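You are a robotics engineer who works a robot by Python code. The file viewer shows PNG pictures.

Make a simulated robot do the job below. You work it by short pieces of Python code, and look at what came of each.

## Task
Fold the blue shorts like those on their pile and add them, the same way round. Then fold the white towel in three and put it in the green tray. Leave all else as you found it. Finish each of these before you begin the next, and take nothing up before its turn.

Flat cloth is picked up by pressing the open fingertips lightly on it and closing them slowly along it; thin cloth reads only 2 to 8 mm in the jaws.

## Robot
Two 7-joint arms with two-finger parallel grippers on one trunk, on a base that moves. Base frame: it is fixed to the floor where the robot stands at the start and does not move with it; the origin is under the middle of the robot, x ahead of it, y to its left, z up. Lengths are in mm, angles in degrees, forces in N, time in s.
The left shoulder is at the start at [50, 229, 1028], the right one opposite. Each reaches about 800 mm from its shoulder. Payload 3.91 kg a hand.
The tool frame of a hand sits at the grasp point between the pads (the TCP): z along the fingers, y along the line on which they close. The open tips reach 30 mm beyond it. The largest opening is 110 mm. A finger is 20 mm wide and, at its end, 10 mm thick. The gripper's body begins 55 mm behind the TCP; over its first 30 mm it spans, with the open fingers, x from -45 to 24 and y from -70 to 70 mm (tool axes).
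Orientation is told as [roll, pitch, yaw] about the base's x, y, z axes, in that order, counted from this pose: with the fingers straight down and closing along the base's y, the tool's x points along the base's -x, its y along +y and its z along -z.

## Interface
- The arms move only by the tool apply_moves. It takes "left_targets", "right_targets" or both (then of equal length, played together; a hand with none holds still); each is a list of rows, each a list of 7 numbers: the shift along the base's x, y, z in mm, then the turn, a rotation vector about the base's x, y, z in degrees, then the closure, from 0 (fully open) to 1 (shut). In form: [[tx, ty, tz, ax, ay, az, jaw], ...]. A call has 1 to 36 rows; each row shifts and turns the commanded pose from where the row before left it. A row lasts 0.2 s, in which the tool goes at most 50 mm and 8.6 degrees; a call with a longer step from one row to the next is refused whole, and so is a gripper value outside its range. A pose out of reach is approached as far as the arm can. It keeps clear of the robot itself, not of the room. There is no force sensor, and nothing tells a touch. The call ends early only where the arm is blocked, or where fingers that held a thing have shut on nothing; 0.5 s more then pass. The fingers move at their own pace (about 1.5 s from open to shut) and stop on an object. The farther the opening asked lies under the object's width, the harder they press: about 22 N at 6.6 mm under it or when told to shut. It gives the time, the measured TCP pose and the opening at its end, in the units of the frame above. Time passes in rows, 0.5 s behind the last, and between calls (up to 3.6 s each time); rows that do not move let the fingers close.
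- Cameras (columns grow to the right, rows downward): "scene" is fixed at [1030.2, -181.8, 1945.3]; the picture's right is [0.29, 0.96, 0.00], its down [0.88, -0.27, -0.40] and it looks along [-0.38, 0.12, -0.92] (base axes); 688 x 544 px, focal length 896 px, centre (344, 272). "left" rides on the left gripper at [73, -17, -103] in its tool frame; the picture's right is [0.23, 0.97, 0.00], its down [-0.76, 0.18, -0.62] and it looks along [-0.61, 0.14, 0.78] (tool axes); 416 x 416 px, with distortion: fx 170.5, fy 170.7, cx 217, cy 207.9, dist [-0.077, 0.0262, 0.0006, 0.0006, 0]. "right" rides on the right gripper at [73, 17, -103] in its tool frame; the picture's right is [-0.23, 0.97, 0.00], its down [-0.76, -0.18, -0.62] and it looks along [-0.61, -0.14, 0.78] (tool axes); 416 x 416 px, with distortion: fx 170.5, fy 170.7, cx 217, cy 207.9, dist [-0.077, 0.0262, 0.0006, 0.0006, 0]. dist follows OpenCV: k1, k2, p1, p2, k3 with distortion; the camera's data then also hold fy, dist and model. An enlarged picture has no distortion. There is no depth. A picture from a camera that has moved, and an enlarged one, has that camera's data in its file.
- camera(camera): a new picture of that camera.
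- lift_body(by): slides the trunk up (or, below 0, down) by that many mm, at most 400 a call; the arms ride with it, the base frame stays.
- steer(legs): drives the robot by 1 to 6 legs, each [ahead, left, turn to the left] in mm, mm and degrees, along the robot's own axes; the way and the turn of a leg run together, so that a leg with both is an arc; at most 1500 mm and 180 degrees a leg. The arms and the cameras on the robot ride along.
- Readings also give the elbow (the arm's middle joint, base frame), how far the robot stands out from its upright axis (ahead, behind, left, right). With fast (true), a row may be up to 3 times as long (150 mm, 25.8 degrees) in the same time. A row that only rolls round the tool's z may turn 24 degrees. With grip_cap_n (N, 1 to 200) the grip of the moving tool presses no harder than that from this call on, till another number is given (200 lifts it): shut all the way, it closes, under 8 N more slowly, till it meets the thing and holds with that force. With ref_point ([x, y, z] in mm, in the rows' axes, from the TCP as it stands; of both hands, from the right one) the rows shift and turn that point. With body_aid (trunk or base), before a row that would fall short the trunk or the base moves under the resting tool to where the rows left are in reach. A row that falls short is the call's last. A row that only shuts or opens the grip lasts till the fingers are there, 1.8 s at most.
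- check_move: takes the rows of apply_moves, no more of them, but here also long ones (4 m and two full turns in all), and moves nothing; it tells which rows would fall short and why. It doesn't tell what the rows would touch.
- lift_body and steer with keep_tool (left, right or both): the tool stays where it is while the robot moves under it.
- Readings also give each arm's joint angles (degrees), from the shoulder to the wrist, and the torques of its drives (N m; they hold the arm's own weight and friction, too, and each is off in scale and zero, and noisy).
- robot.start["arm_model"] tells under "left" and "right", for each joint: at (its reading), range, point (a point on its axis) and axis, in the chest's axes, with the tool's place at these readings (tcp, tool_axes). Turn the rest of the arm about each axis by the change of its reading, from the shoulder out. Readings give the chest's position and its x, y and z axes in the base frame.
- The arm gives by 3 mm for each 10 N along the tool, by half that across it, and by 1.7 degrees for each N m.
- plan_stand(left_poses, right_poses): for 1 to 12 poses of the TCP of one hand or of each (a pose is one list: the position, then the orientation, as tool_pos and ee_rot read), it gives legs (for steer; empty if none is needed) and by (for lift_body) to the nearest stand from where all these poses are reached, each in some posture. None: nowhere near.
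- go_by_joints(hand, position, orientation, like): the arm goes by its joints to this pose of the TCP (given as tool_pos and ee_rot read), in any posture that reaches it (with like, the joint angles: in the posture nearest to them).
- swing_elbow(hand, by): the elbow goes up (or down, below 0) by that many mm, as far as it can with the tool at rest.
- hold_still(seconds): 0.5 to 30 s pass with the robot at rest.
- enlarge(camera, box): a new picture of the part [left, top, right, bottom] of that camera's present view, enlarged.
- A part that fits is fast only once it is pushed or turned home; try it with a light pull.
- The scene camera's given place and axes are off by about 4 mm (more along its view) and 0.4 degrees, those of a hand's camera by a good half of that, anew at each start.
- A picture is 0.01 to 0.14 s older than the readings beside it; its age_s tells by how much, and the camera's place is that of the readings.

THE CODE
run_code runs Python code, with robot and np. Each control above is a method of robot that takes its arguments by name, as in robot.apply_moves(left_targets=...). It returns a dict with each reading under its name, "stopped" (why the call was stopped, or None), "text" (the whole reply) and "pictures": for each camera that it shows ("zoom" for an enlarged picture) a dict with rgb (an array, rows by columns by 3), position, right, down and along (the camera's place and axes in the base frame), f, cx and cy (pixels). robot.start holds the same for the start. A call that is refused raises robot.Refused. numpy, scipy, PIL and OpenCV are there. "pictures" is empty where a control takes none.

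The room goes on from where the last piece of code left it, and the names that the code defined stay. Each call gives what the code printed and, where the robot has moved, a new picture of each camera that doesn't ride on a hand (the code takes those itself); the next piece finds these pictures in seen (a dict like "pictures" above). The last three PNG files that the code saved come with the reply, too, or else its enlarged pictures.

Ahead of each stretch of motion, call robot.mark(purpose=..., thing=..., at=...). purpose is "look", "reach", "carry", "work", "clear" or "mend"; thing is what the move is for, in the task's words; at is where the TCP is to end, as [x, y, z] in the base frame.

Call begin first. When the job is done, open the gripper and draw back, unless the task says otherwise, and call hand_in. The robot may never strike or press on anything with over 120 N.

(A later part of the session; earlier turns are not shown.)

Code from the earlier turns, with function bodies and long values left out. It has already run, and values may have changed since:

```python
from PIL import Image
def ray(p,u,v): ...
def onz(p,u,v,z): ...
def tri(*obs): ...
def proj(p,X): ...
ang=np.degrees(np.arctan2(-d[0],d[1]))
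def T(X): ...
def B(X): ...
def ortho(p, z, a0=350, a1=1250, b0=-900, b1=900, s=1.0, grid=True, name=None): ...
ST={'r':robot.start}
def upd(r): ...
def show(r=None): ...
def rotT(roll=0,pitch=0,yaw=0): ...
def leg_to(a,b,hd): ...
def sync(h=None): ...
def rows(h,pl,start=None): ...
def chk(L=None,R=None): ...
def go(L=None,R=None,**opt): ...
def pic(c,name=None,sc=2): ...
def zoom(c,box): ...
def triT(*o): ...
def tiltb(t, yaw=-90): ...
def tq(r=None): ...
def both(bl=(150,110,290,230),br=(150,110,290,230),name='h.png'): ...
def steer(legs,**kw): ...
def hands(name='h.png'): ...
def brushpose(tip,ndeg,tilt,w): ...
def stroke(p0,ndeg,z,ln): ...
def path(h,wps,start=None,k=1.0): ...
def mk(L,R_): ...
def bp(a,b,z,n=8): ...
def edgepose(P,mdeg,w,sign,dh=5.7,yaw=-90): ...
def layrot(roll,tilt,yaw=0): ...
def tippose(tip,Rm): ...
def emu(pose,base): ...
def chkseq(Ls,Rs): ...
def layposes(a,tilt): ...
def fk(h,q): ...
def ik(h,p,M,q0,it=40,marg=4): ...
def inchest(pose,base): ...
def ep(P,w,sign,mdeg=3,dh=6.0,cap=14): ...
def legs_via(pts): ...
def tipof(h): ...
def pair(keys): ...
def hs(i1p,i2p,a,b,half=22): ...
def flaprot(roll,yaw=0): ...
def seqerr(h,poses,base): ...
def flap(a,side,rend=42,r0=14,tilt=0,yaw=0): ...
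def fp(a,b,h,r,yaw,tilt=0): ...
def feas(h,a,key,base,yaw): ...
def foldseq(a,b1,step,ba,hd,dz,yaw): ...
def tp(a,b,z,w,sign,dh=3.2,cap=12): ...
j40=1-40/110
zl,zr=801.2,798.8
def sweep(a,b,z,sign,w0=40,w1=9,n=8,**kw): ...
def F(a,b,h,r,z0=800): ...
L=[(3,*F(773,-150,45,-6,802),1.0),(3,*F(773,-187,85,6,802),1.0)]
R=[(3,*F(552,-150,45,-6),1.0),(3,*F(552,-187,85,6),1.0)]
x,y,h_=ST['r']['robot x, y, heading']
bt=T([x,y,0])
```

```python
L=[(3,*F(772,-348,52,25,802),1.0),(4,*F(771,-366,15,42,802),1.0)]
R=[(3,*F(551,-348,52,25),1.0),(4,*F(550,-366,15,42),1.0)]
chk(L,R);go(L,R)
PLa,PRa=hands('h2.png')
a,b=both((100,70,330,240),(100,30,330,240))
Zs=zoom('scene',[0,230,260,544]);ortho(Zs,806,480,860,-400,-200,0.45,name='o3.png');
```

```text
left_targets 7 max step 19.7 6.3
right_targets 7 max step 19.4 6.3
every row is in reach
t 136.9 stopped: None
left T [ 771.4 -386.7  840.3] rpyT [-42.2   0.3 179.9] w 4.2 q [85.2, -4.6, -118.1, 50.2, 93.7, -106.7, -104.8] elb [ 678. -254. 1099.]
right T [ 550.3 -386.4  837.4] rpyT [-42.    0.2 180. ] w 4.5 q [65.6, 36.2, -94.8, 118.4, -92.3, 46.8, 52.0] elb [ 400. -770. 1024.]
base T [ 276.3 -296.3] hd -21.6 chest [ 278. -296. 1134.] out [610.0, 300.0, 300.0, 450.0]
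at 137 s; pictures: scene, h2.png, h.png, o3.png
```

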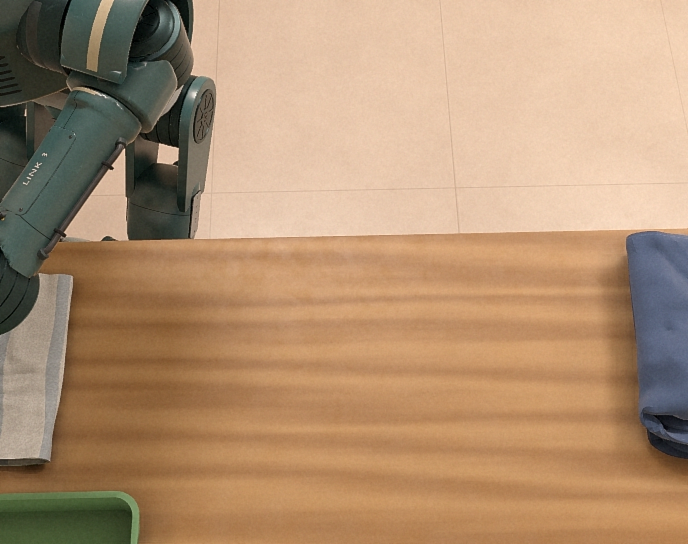

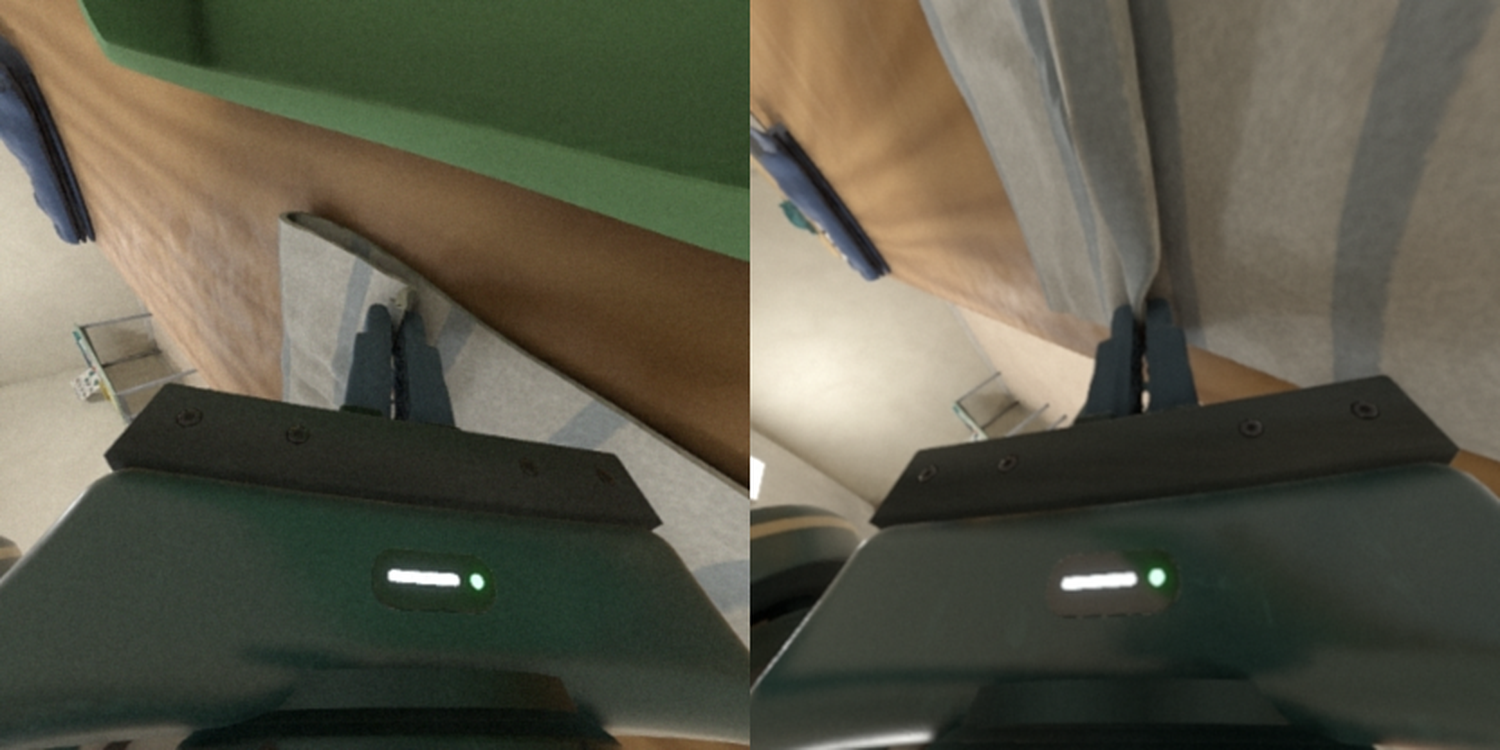

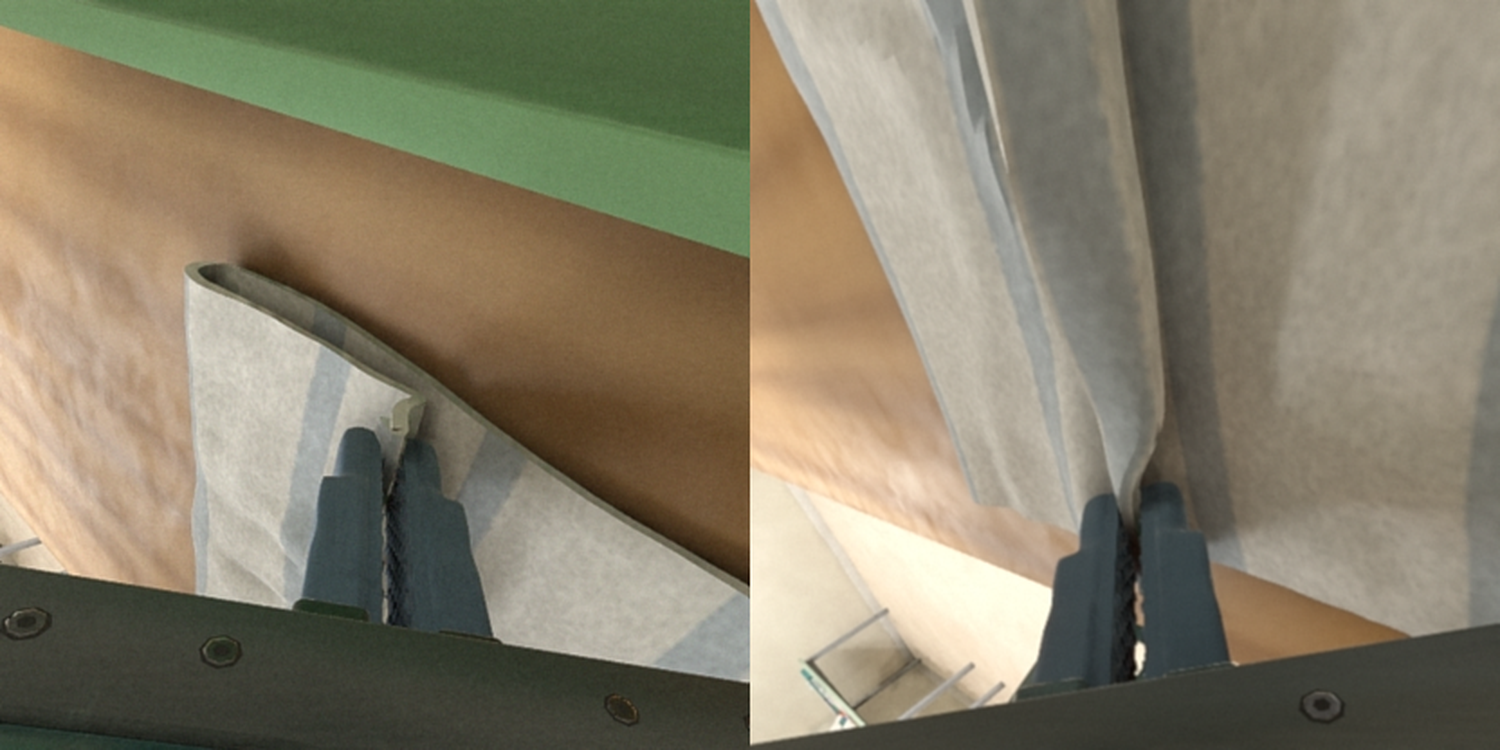

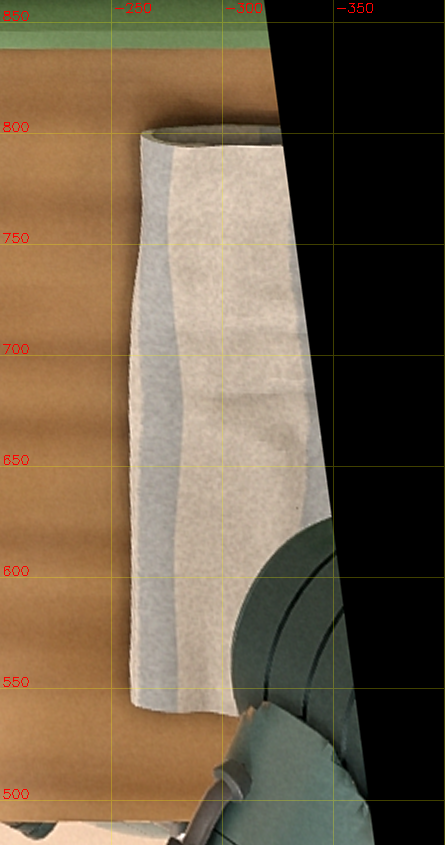

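```python
robot.mark(purpose='mend',thing='white towel',at=B([771,-366,840]).tolist())
ks=[(3,-325,62,25),(4,-262,80,10),(3,-305,52,25),(4,-345,15,42)]
L=[(n,*F(772.5,b_,h_,r_,802),1.0) for n,b_,h_,r_ in ks]
R=[(n,*F(550,b_,h_,r_),1.0) for n,b_,h_,r_ in ks]
chk(L,R);go(L,R)
a,b=both((100,70,330,240),(100,30,330,240))
Zs=zoom('scene',[0,230,260,544]);ortho(Zs,806,480,860,-400,-200,0.45,name='o3.png');
```

```text
left_targets 14 max step 27.2 5.7
right_targets 14 max step 27.2 5.7
every row is in reach
t 140.3 stopped: None
left T [ 773.2 -364.9  839.5] rpyT [-41.6   0.3 180. ] w 4.2 q [86.5, 0.2, -118.2, 57.4, 93.7, -105.2, -102.3] elb [ 691. -231. 1106.]
right T [ 550.4 -365.9  837.7] rpyT [-41.8   0.3 180. ] w 4.5 q [66.3, 32.6, -96.2, 118.3, -95.5, 45.8, 56.9] elb [ 415. -759. 1023.]
base T [ 276.3 -296.3] hd -21.5 chest [ 279. -295. 1134.] out [600.0, 300.0, 300.0, 440.0]
at 140 s; pictures: scene, h.png, o3.png
```

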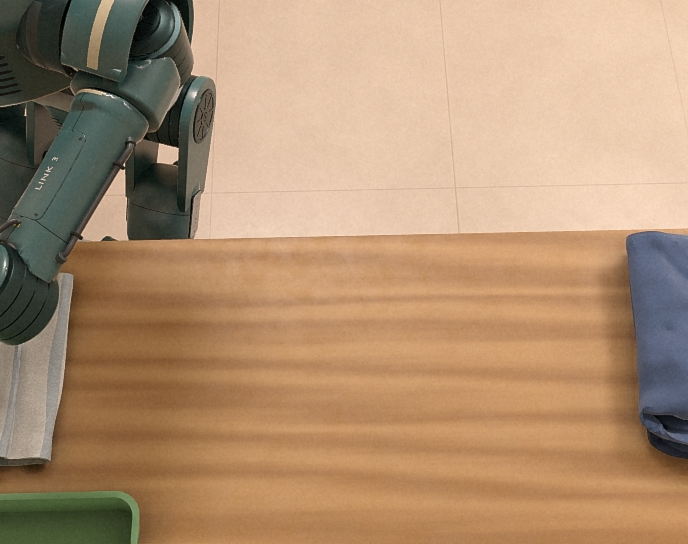

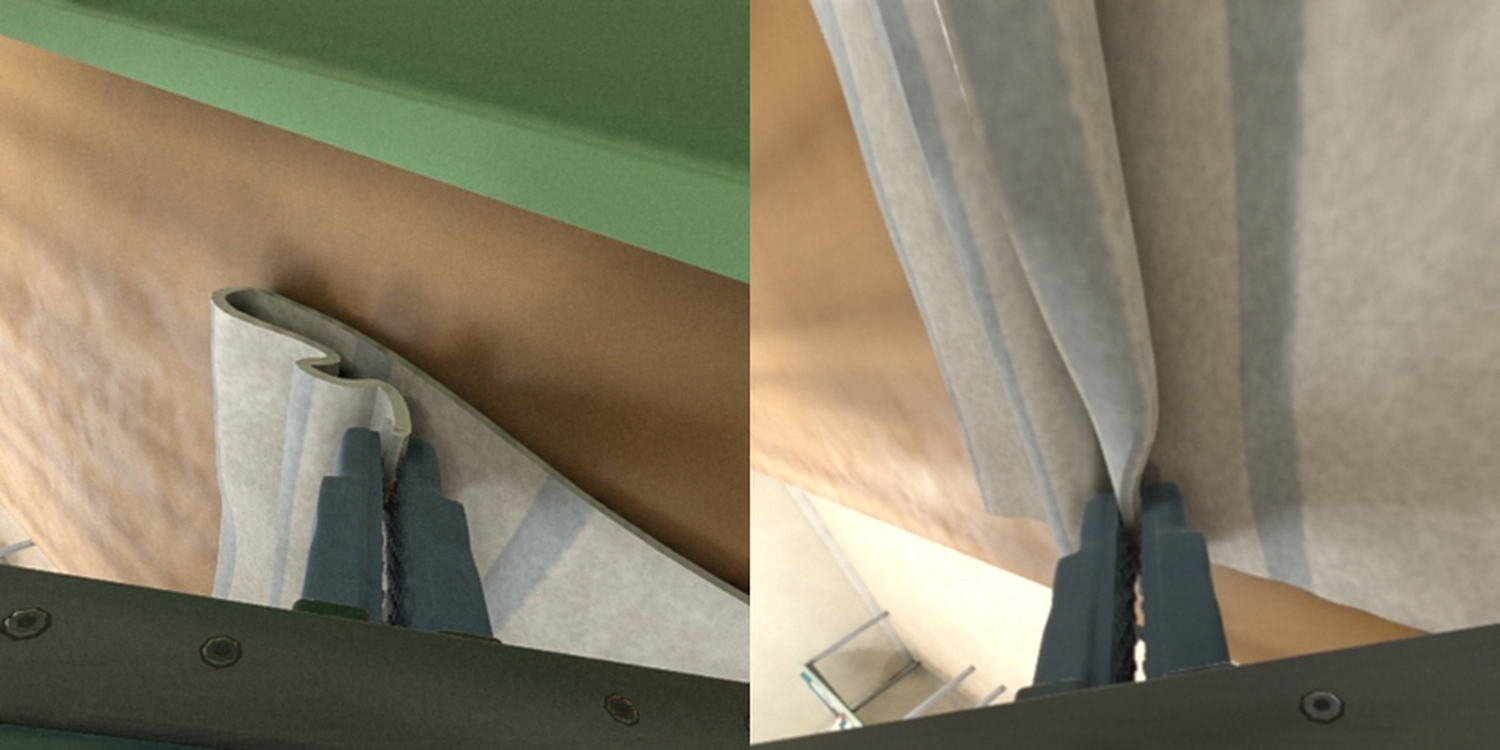

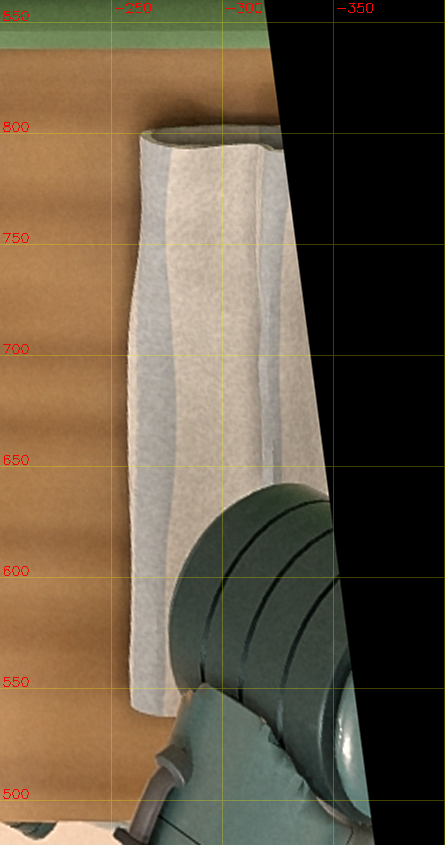

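```python
robot.mark(purpose='mend',thing='white towel',at=B([772,-389,840]).tolist())
go([(3,*F(773,-368,15,42,802),1.0)],[(3,*F(549,-368,15,42),1.0)])
a,b=both((100,70,330,240),(100,30,330,240),name='h0.png')
robot.mark(purpose='clear',thing='white towel',at=B([770,-470,900]).tolist())
j=1-24/110
ks=[(2,-372,21,42,j),(2,-398,38,36,j),(6,-470,85,8,j40)]
L=[(n,*F(772,b_,h_,r_,802),j_) for n,b_,h_,r_,j_ in ks]
R=[(n,*F(548,b_,h_,r_),j_) for n,b_,h_,r_,j_ in ks]
chk(L,R);go(L,R)
PLa,PRa=hands('h2.png')
i1=ortho(PLa,803,480,860,-620,-220,0.55);i2=ortho(PRa,803,480,860,-620,-220,0.55)
Image.fromarray(np.hstack([i1,i2])).save('o1.png')
```

```text
t 142.0 stopped: None
left T [ 773.6 -387.9  840.1] rpyT [-42.    0.3 180. ] w 4.2 q [84.9, -4.9, -117.8, 49.1, 93.3, -106.6, -105.3] elb [ 677. -255. 1098.]
right T [ 548.8 -388.2  837.2] rpyT [-41.8   0.2 179.9] w 4.5 q [67.2, 36.5, -96.7, 118.8, -92.0, 45.5, 52.4] elb [ 401. -772. 1031.]
base T [ 276.3 -296.4] hd -21.6 chest [ 279. -296. 1135.] out [610.0, 300.0, 300.0, 460.0]
left_targets 10 max step 17.3 4.7
right_targets 10 max step 17.3 4.7
every row is in reach
t 144.8 stopped: None
left T [ 772.9 -474.   917.4] rpyT [ -8.    0.1 179.9] w 39.9 q [94.8, 4.2, -103.9, 63.4, 98.9, -87.9, -100.5] elb [ 698. -213. 1154.]
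right T [ 548.  -474.6  915. ] rpyT [ -8.    0.  179.9] w 39.9 q [90.9, 34.9, -97.1, 126.6, -90.6, 76.8, 69.8] elb [ 428. -775. 1134.]
base T [ 276.2 -296.4] hd -21.6 chest [ 279. -296. 1133.] out [620.0, 300.0, 300.0, 450.0]
at 145 s; pictures: scene, h0.png, h2.png, o1.png
```

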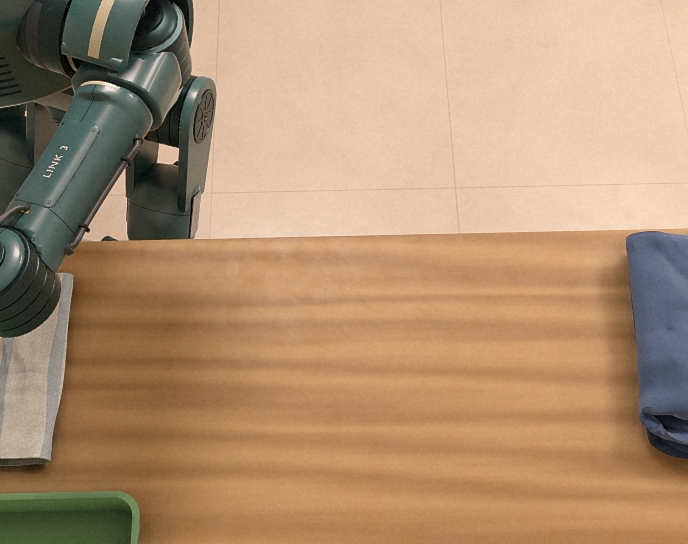

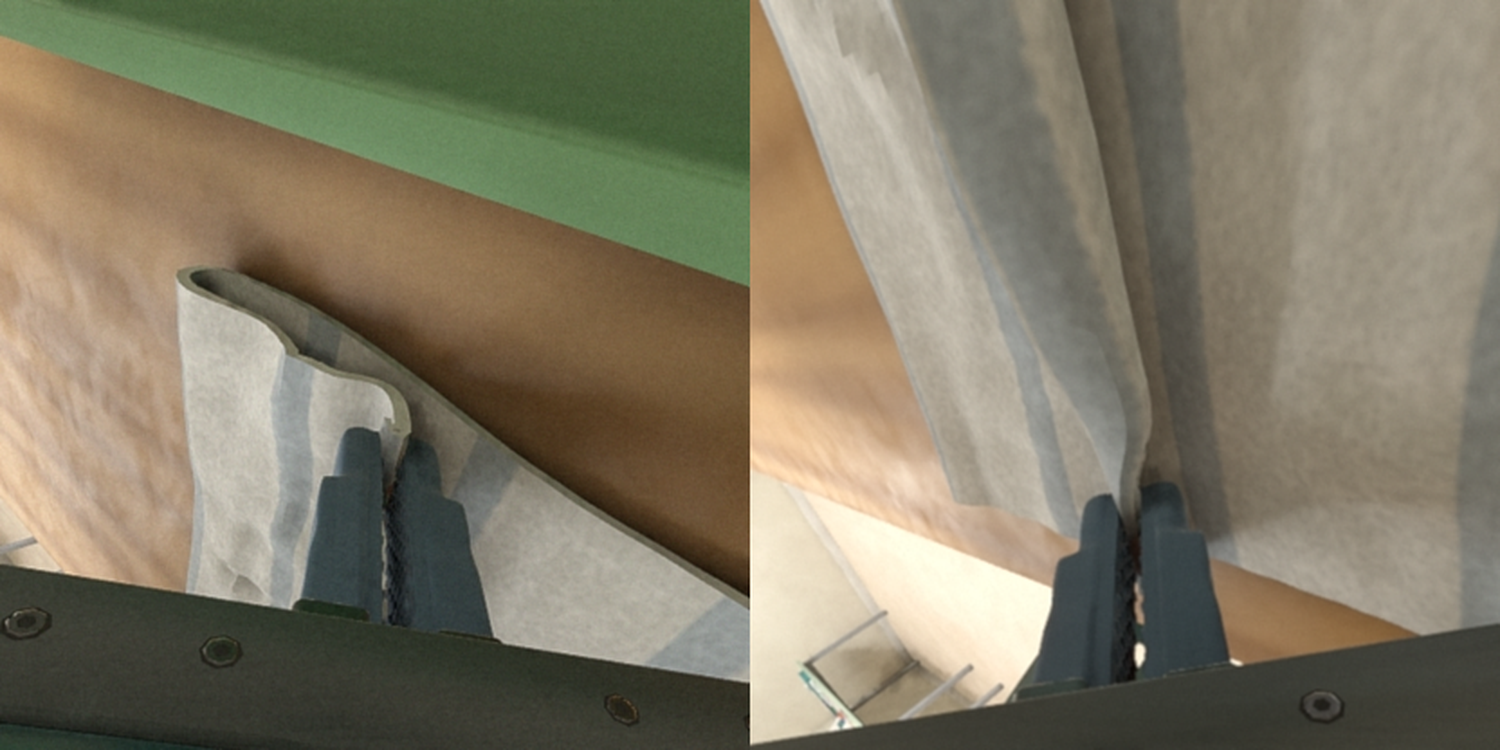

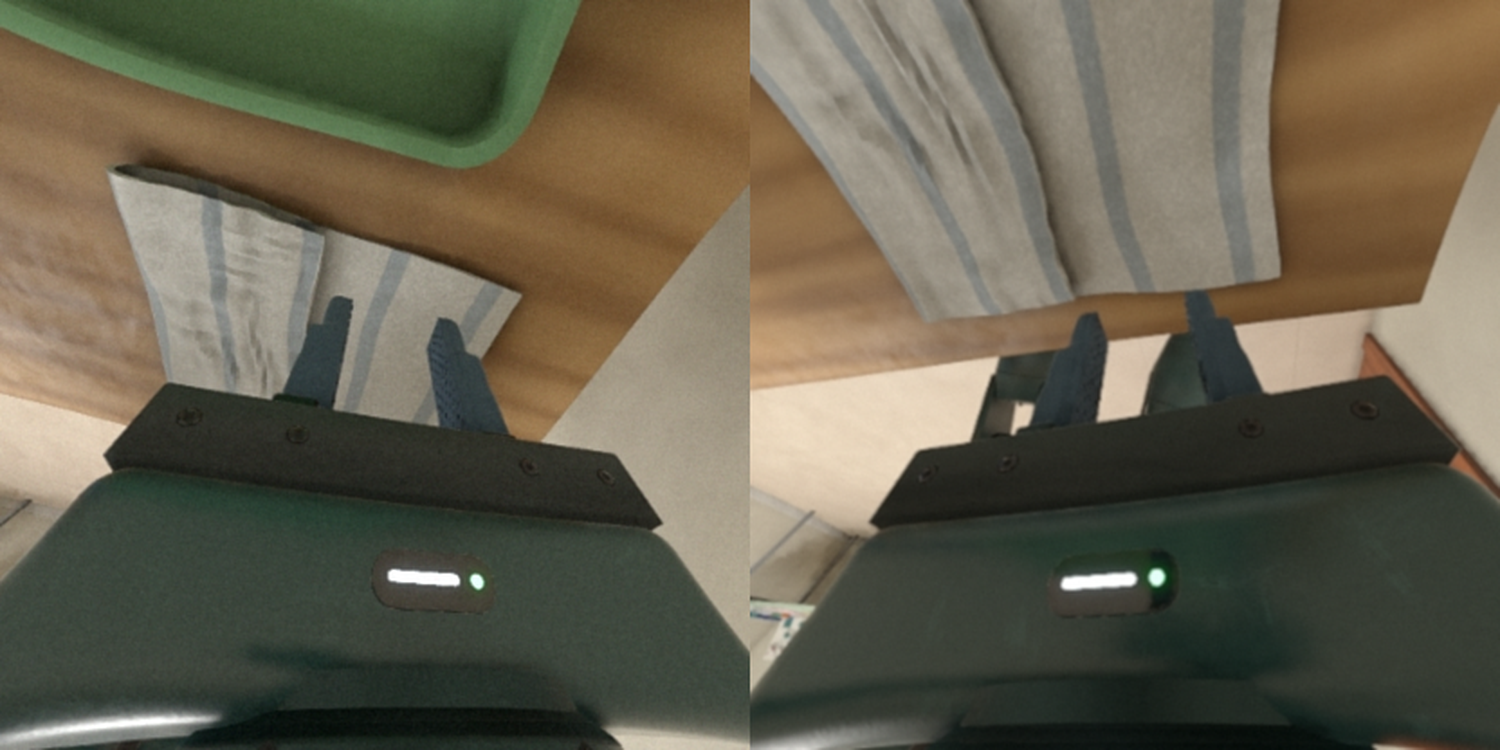

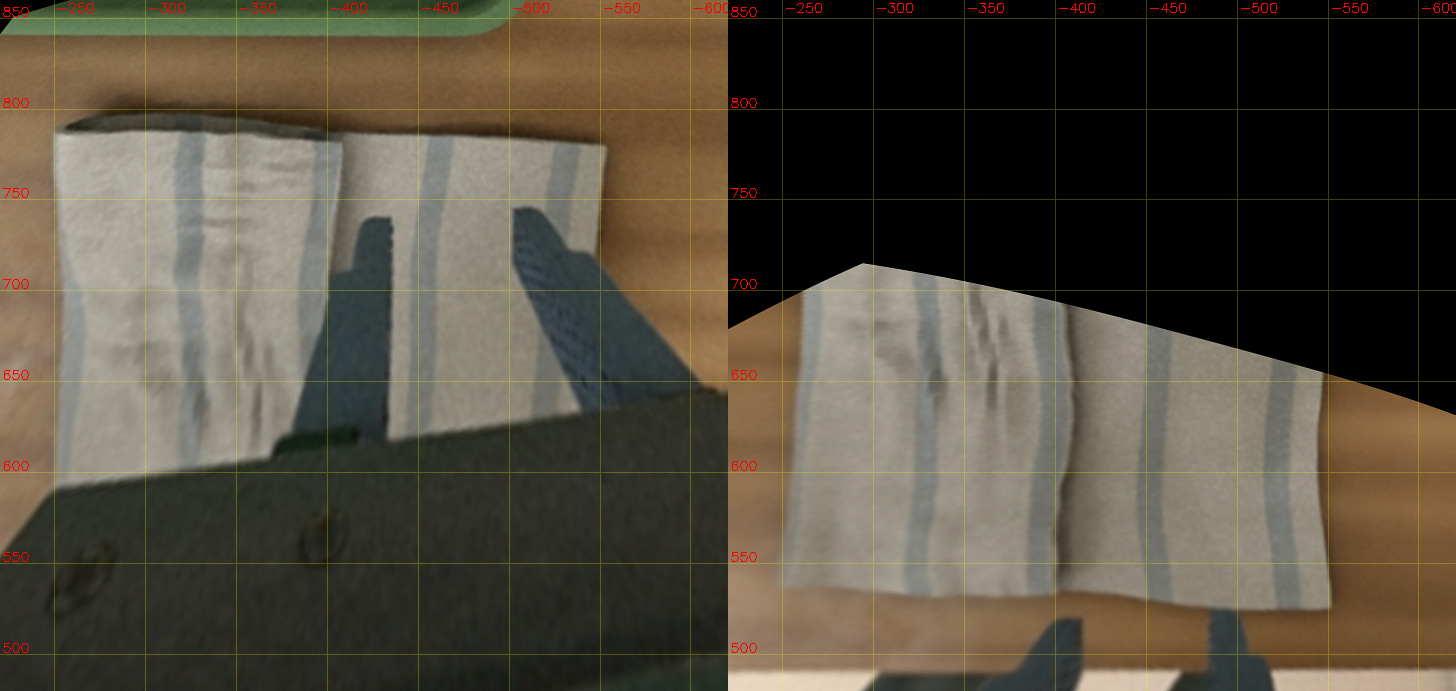

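```python
L=[(4,*tp(765,-519,828,40,-1),j40),(3,*tp(765,-519,801,40,-1),j40)]
R=[(4,*tp(543,-519,826,40,-1),j40),(3,*tp(543,-519,798.5,40,-1),j40)]
chk(L+sweep(765,-519,801,-1),R+sweep(543,-519,798.5,-1))
robot.mark(purpose='reach',thing='white towel',at=B(L[-1][1]).tolist())
go(L,R);tq()
a,b=both((150,110,290,230),(150,110,290,230))
```

```text
left_targets 17 max step 28.0 2.2
right_targets 17 max step 27.9 2.2
every row is in reach
t 146.6 stopped: None
left T [ 765.4 -541.1  831.6] rpyT [ -3.9   0.  180. ] w 39.9 q [82.7, -10.6, -104.4, 39.8, 94.1, -79.9, -107.4] elb [ 659. -282. 1091.]
right T [ 543.2 -541.1  829. ] rpyT [ -4.1   0.4 180. ] w 39.9 q [83.2, 43.2, -106.6, 123.4, -104.6, 71.5, 60.9] elb [ 387. -799. 1100.]
base T [ 276.2 -296.4] hd -21.6 chest [ 278. -296. 1134.] out [640.0, 300.0, 300.0, 490.0]
left tq [14.69, -0.8, 1.56, -1.85, -0.11, 0.02, 0.01] cmd [ 765.  -541.   829.5]
right tq [9.2, 0.16, 4.4, 1.54, 0.03, -0.11, -0.09] cmd [ 543. -541.  827.]
at 147 s; pictures: scene, h.png
```

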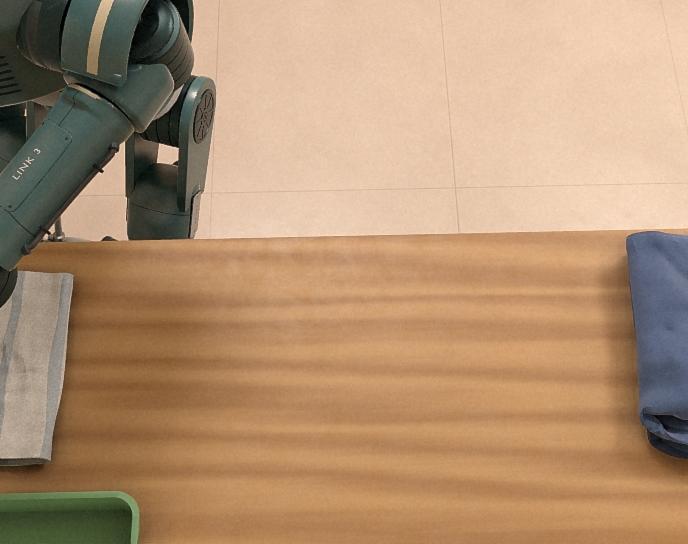

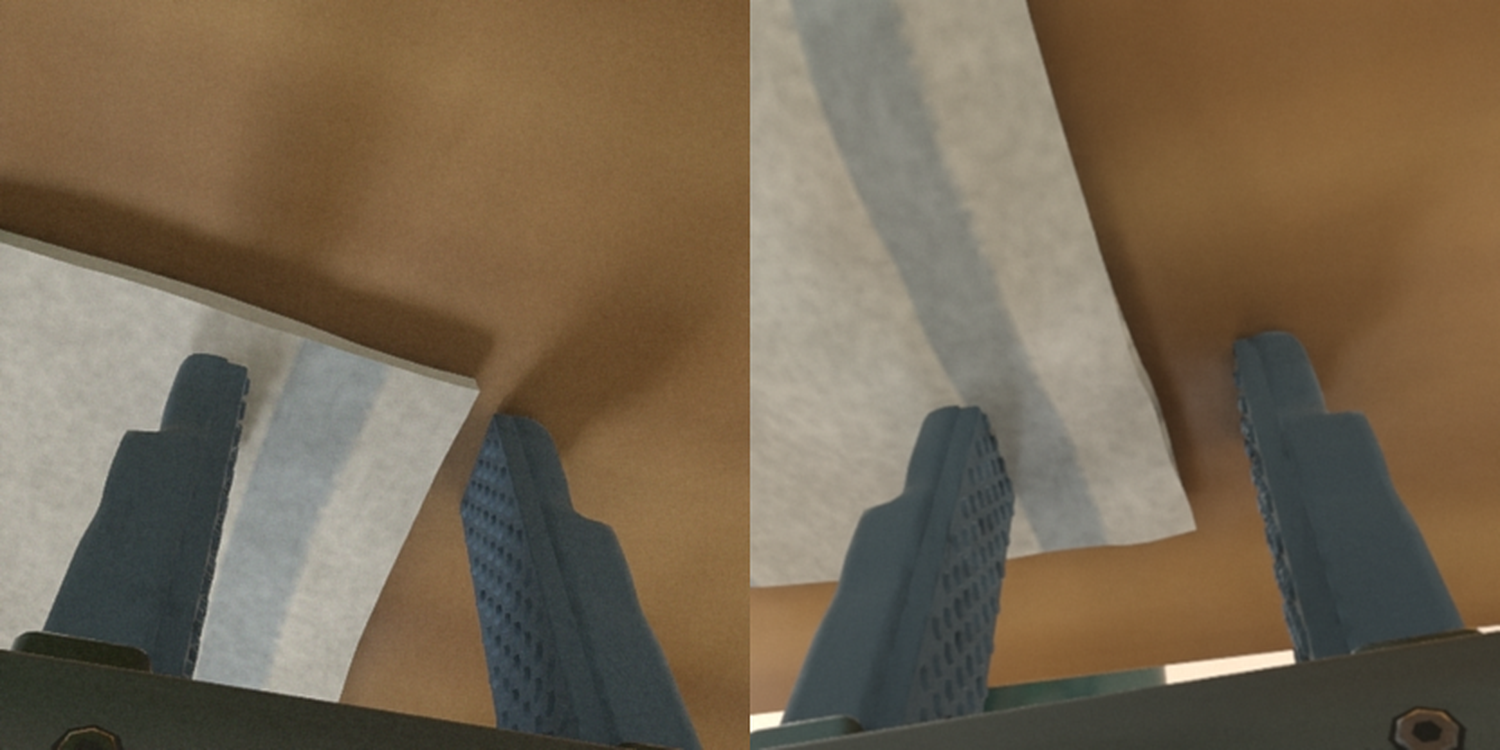

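```python
robot.mark(purpose='work',thing='white towel',at=B([776,-284,845]).tolist())
go(sweep(765,-519,801.2,-1),sweep(543,-519,798.7,-1))
if min(ST['r']['left_width'],ST['r']['right_width'])>2.5 and not ST['r']['stopped']:
    L=[(3,*F(766,-510,45,6,802),1.0),(3,*F(768,-475,82,-6,802),1.0)]
    R=[(3,*F(544,-510,45,6),1.0),(3,*F(546,-475,82,-6),1.0)]
    go(L,R)
    x,y,h_=ST['r']['robot x, y, heading'];bt=T([x,y,0])
    if min(ST['r']['left_width'],ST['r']['right_width'])>2:
        steer(legs_via([(bt[0]+3,bt[1]+122,h_-ang)]))
PLa,PRa=hands('h2.png')
```

```text
t 154.2 stopped: None
left T [ 765.2 -529.   831.6] rpyT [-11.8   0.2 179.9] w 4.5 q [81.9, -15.6, -106.1, 31.4, 93.4, -87.1, -110.7] elb [ 641. -303. 1087.]
right T [ 543.9 -529.6  830. ] rpyT [-12.    0.3 180. ] w 6.6 q [80.9, 45.9, -104.3, 122.7, -100.3, 66.0, 55.8] elb [ 373. -805. 1093.]
base T [ 276.3 -296.4] hd -21.6 chest [ 278. -296. 1134.] out [640.0, 300.0, 300.0, 500.0]
t 156.6 stopped: None
left T [ 768.  -471.1  913.8] rpyT [  6.1   0.3 179.9] w 4.5 q [92.1, 14.8, -99.7, 77.3, 94.4, -75.4, -96.5] elb [ 715. -158. 1145.]
right T [ 546.3 -472.3  911.8] rpyT [   5.7    0.2 -179.9] w 3.8 q [93.1, 25.1, -100.5, 125.3, -94.4, 86.4, 78.5] elb [ 467. -740. 1150.]
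base T [ 276.3 -296.4] hd -21.6 chest [ 279. -296. 1138.] out [610.0, 300.0, 350.0, 400.0]
t 158.4 stopped: None
left T [ 772.  -349.6  913.5] rpyT [  6.1   0.3 180. ] w 4.5 q [92.1, 14.7, -99.7, 77.1, 94.5, -75.5, -96.6] elb [ 718.  -36. 1145.]
right T [ 549.7 -349.9  911.6] rpyT [   6.1    0.3 -179.8] w 3.8 q [93.2, 24.8, -100.7, 125.2, -94.5, 86.6, 78.8] elb [ 472. -616. 1150.]
base T [ 282.8 -175. ] hd -21.4 chest [ 282. -174. 1138.] out [610.0, 300.0, 350.0, 400.0]
at 159 s; pictures: scene, h2.png
```

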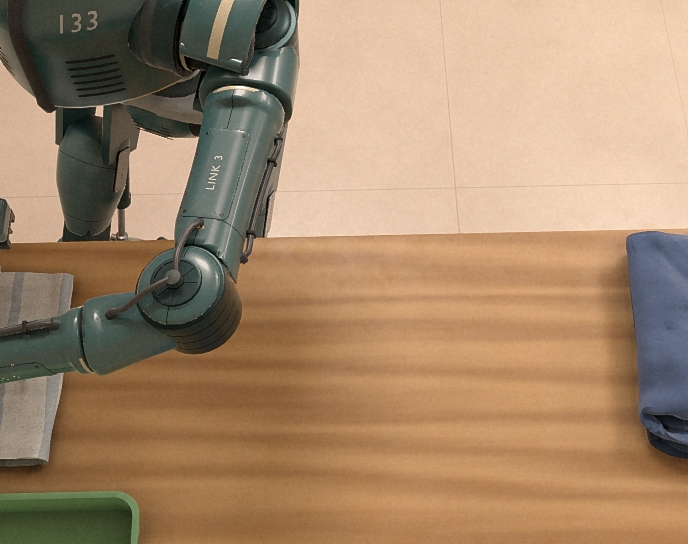

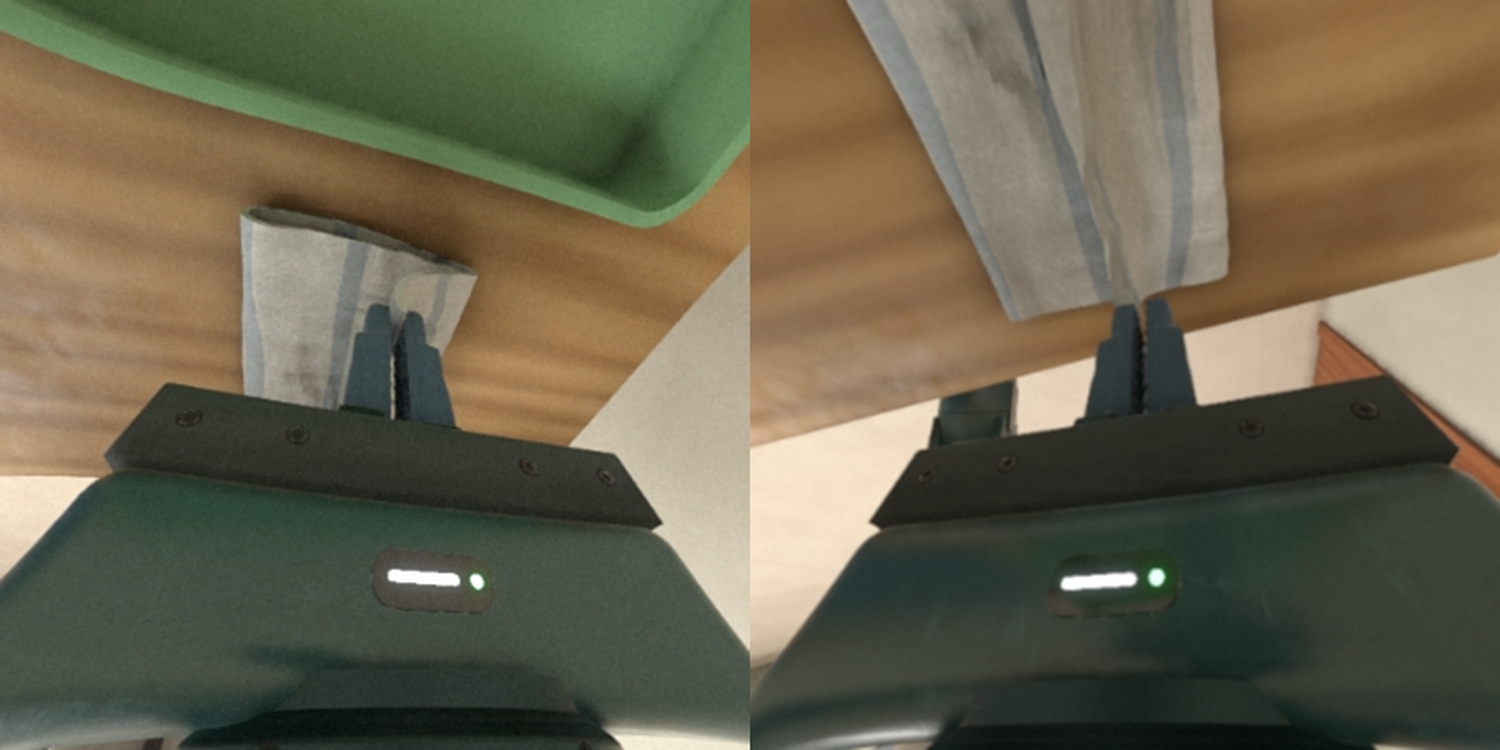

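```python
i1=ortho(PLa,806,480,860,-480,-220,0.55);i2=ortho(PRa,806,480,860,-480,-220,0.55)
Image.fromarray(np.hstack([i1,i2])).save('o1.png')
L=[(3,*F(774,-324,56,-25,802),1.0),(4,*F(775,-304,21,-42,802),1.0)]
R=[(3,*F(552,-324,56,-25),1.0),(4,*F(553,-304,21,-42),1.0)]
chk(L,R);go(L,R)
a,b=both((100,70,330,240),(100,30,330,240))
Zs=zoom('scene',[0,230,260,544]);ortho(Zs,810,480,860,-400,-200,0.45,name='o3.png');
```

```text
left_targets 7 max step 17.9 6.3
right_targets 7 max step 18.1 6.3
every row is in reach
t 161.3 stopped: None
left T [ 774.5 -284.4  846.5] rpyT [ 42.   -0.1 179.9] w 4.5 q [73.1, 43.5, -94.8, 97.9, 89.1, -35.0, -110.1] elb [ 697.  123. 1066.]
right T [ 553.2 -283.1  843.7] rpyT [ 42.1  -0.1 179.9] w 3.5 q [90.8, -15.9, -119.2, 99.3, -91.0, 102.8, 94.1] elb [ 555. -418. 1132.]
base T [ 282.8 -174.7] hd -21.4 chest [ 282. -174. 1137.] out [560.0, 300.0, 490.0, 300.0]
at 161 s; pictures: scene, o1.png, h.png, o3.png
```

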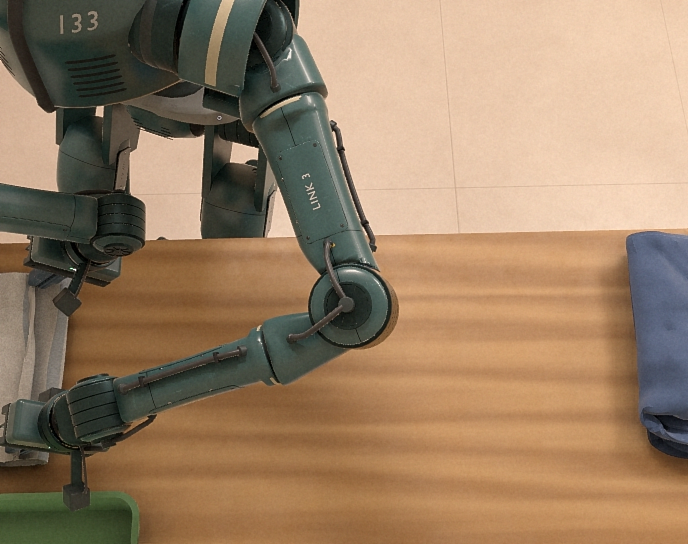

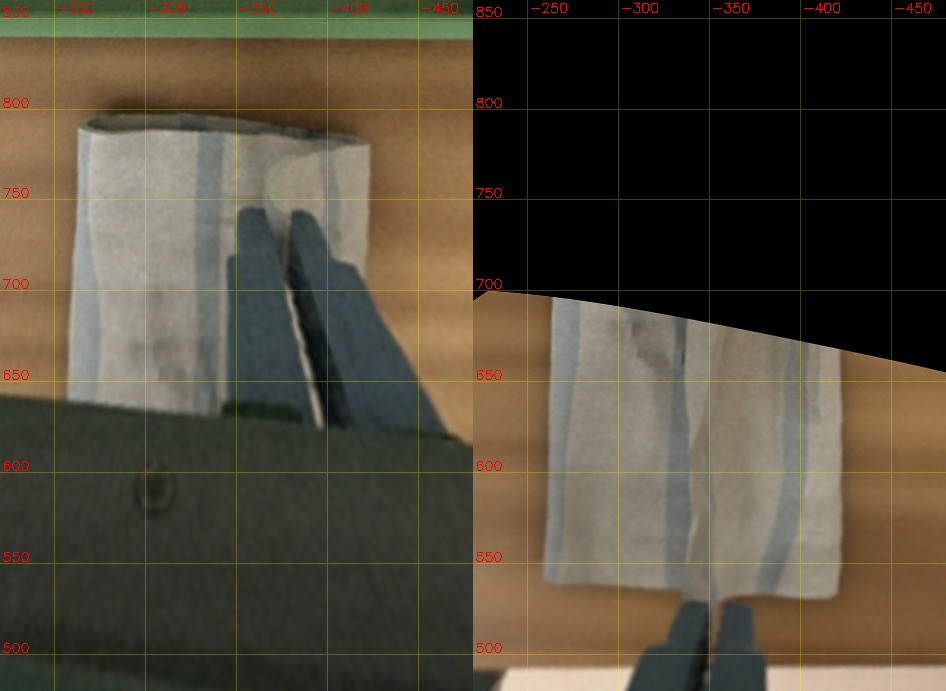

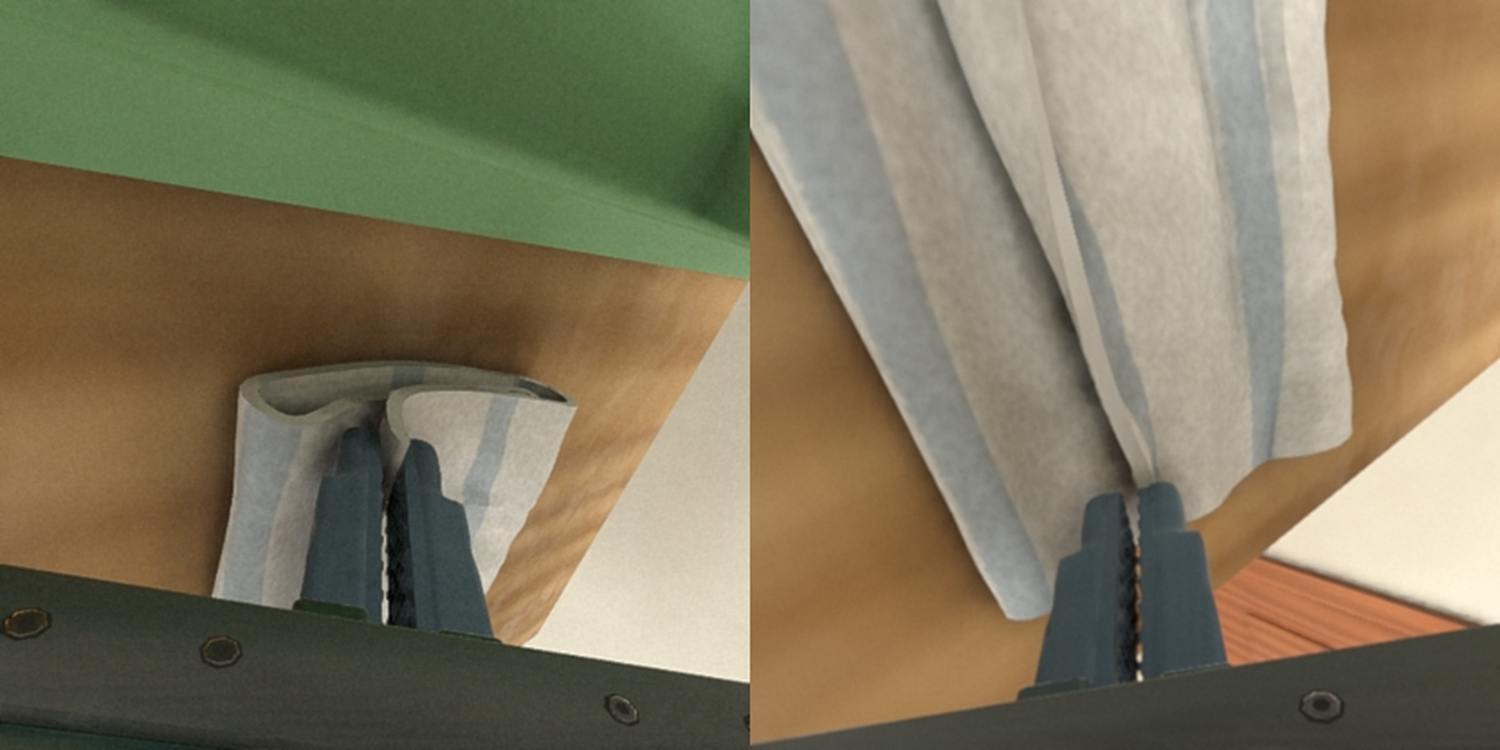

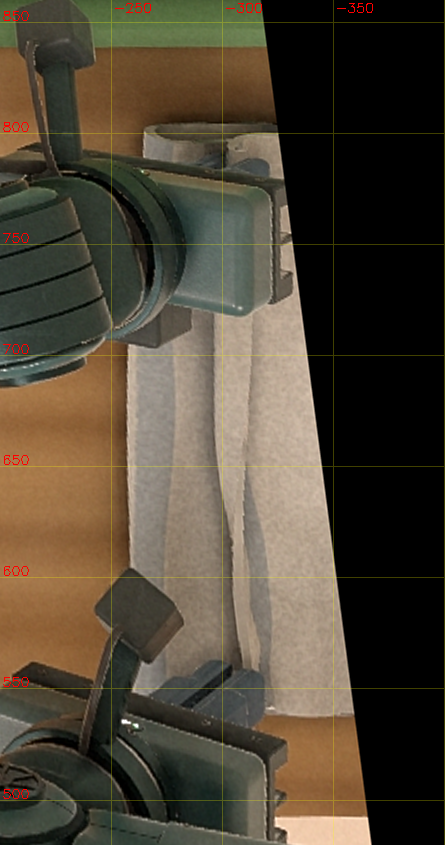

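```python
robot.mark(purpose='clear',thing='white towel',at=B([775,-300,930]).tolist())
j=1-24/110
ks=[(2,-299,21,-42,1.0),(2,-295,27,-42,j),(2,-272,46,-36,j),(5,-300,105,-5,1-60/110)]
L=[(n,*F(775,b_,h_,r_,802),j_) for n,b_,h_,r_,j_ in ks]
R=[(n,*F(553,b_,h_,r_),j_) for n,b_,h_,r_,j_ in ks]
chk(L,R);go(L,R)
PLa,PRa=hands('h2.png')
a,b=both((120,60,330,240),(130,0,350,220))
i1=ortho(a,810,480,860,-480,-220,0.45);i2=ortho(b,810,480,860,-480,-220,0.45)
Image.fromarray(np.hstack([i1,i2])).save('o1.png')
```

```text
left_targets 11 max step 18.9 6.2
right_targets 11 max step 18.9 6.2
every row is in reach
t 164.0 stopped: None
left T [ 774.9 -297.1  938.4] rpyT [   5.    -0.3 -179.9] w 59.8 q [94.4, 23.8, -98.2, 86.3, 95.3, -78.9, -96.5] elb [ 722.   14. 1158.]
right T [ 552.9 -296.6  935. ] rpyT [  4.9   0.3 179.9] w 59.8 q [95.5, 15.3, -97.4, 121.7, -89.4, 87.0, 84.6] elb [ 503. -574. 1165.]
base T [ 282.8 -174.6] hd -21.4 chest [ 282. -173. 1139.] out [590.0, 300.0, 400.0, 350.0]
at 164 s; pictures: scene, h2.png, h.png, o1.png
```

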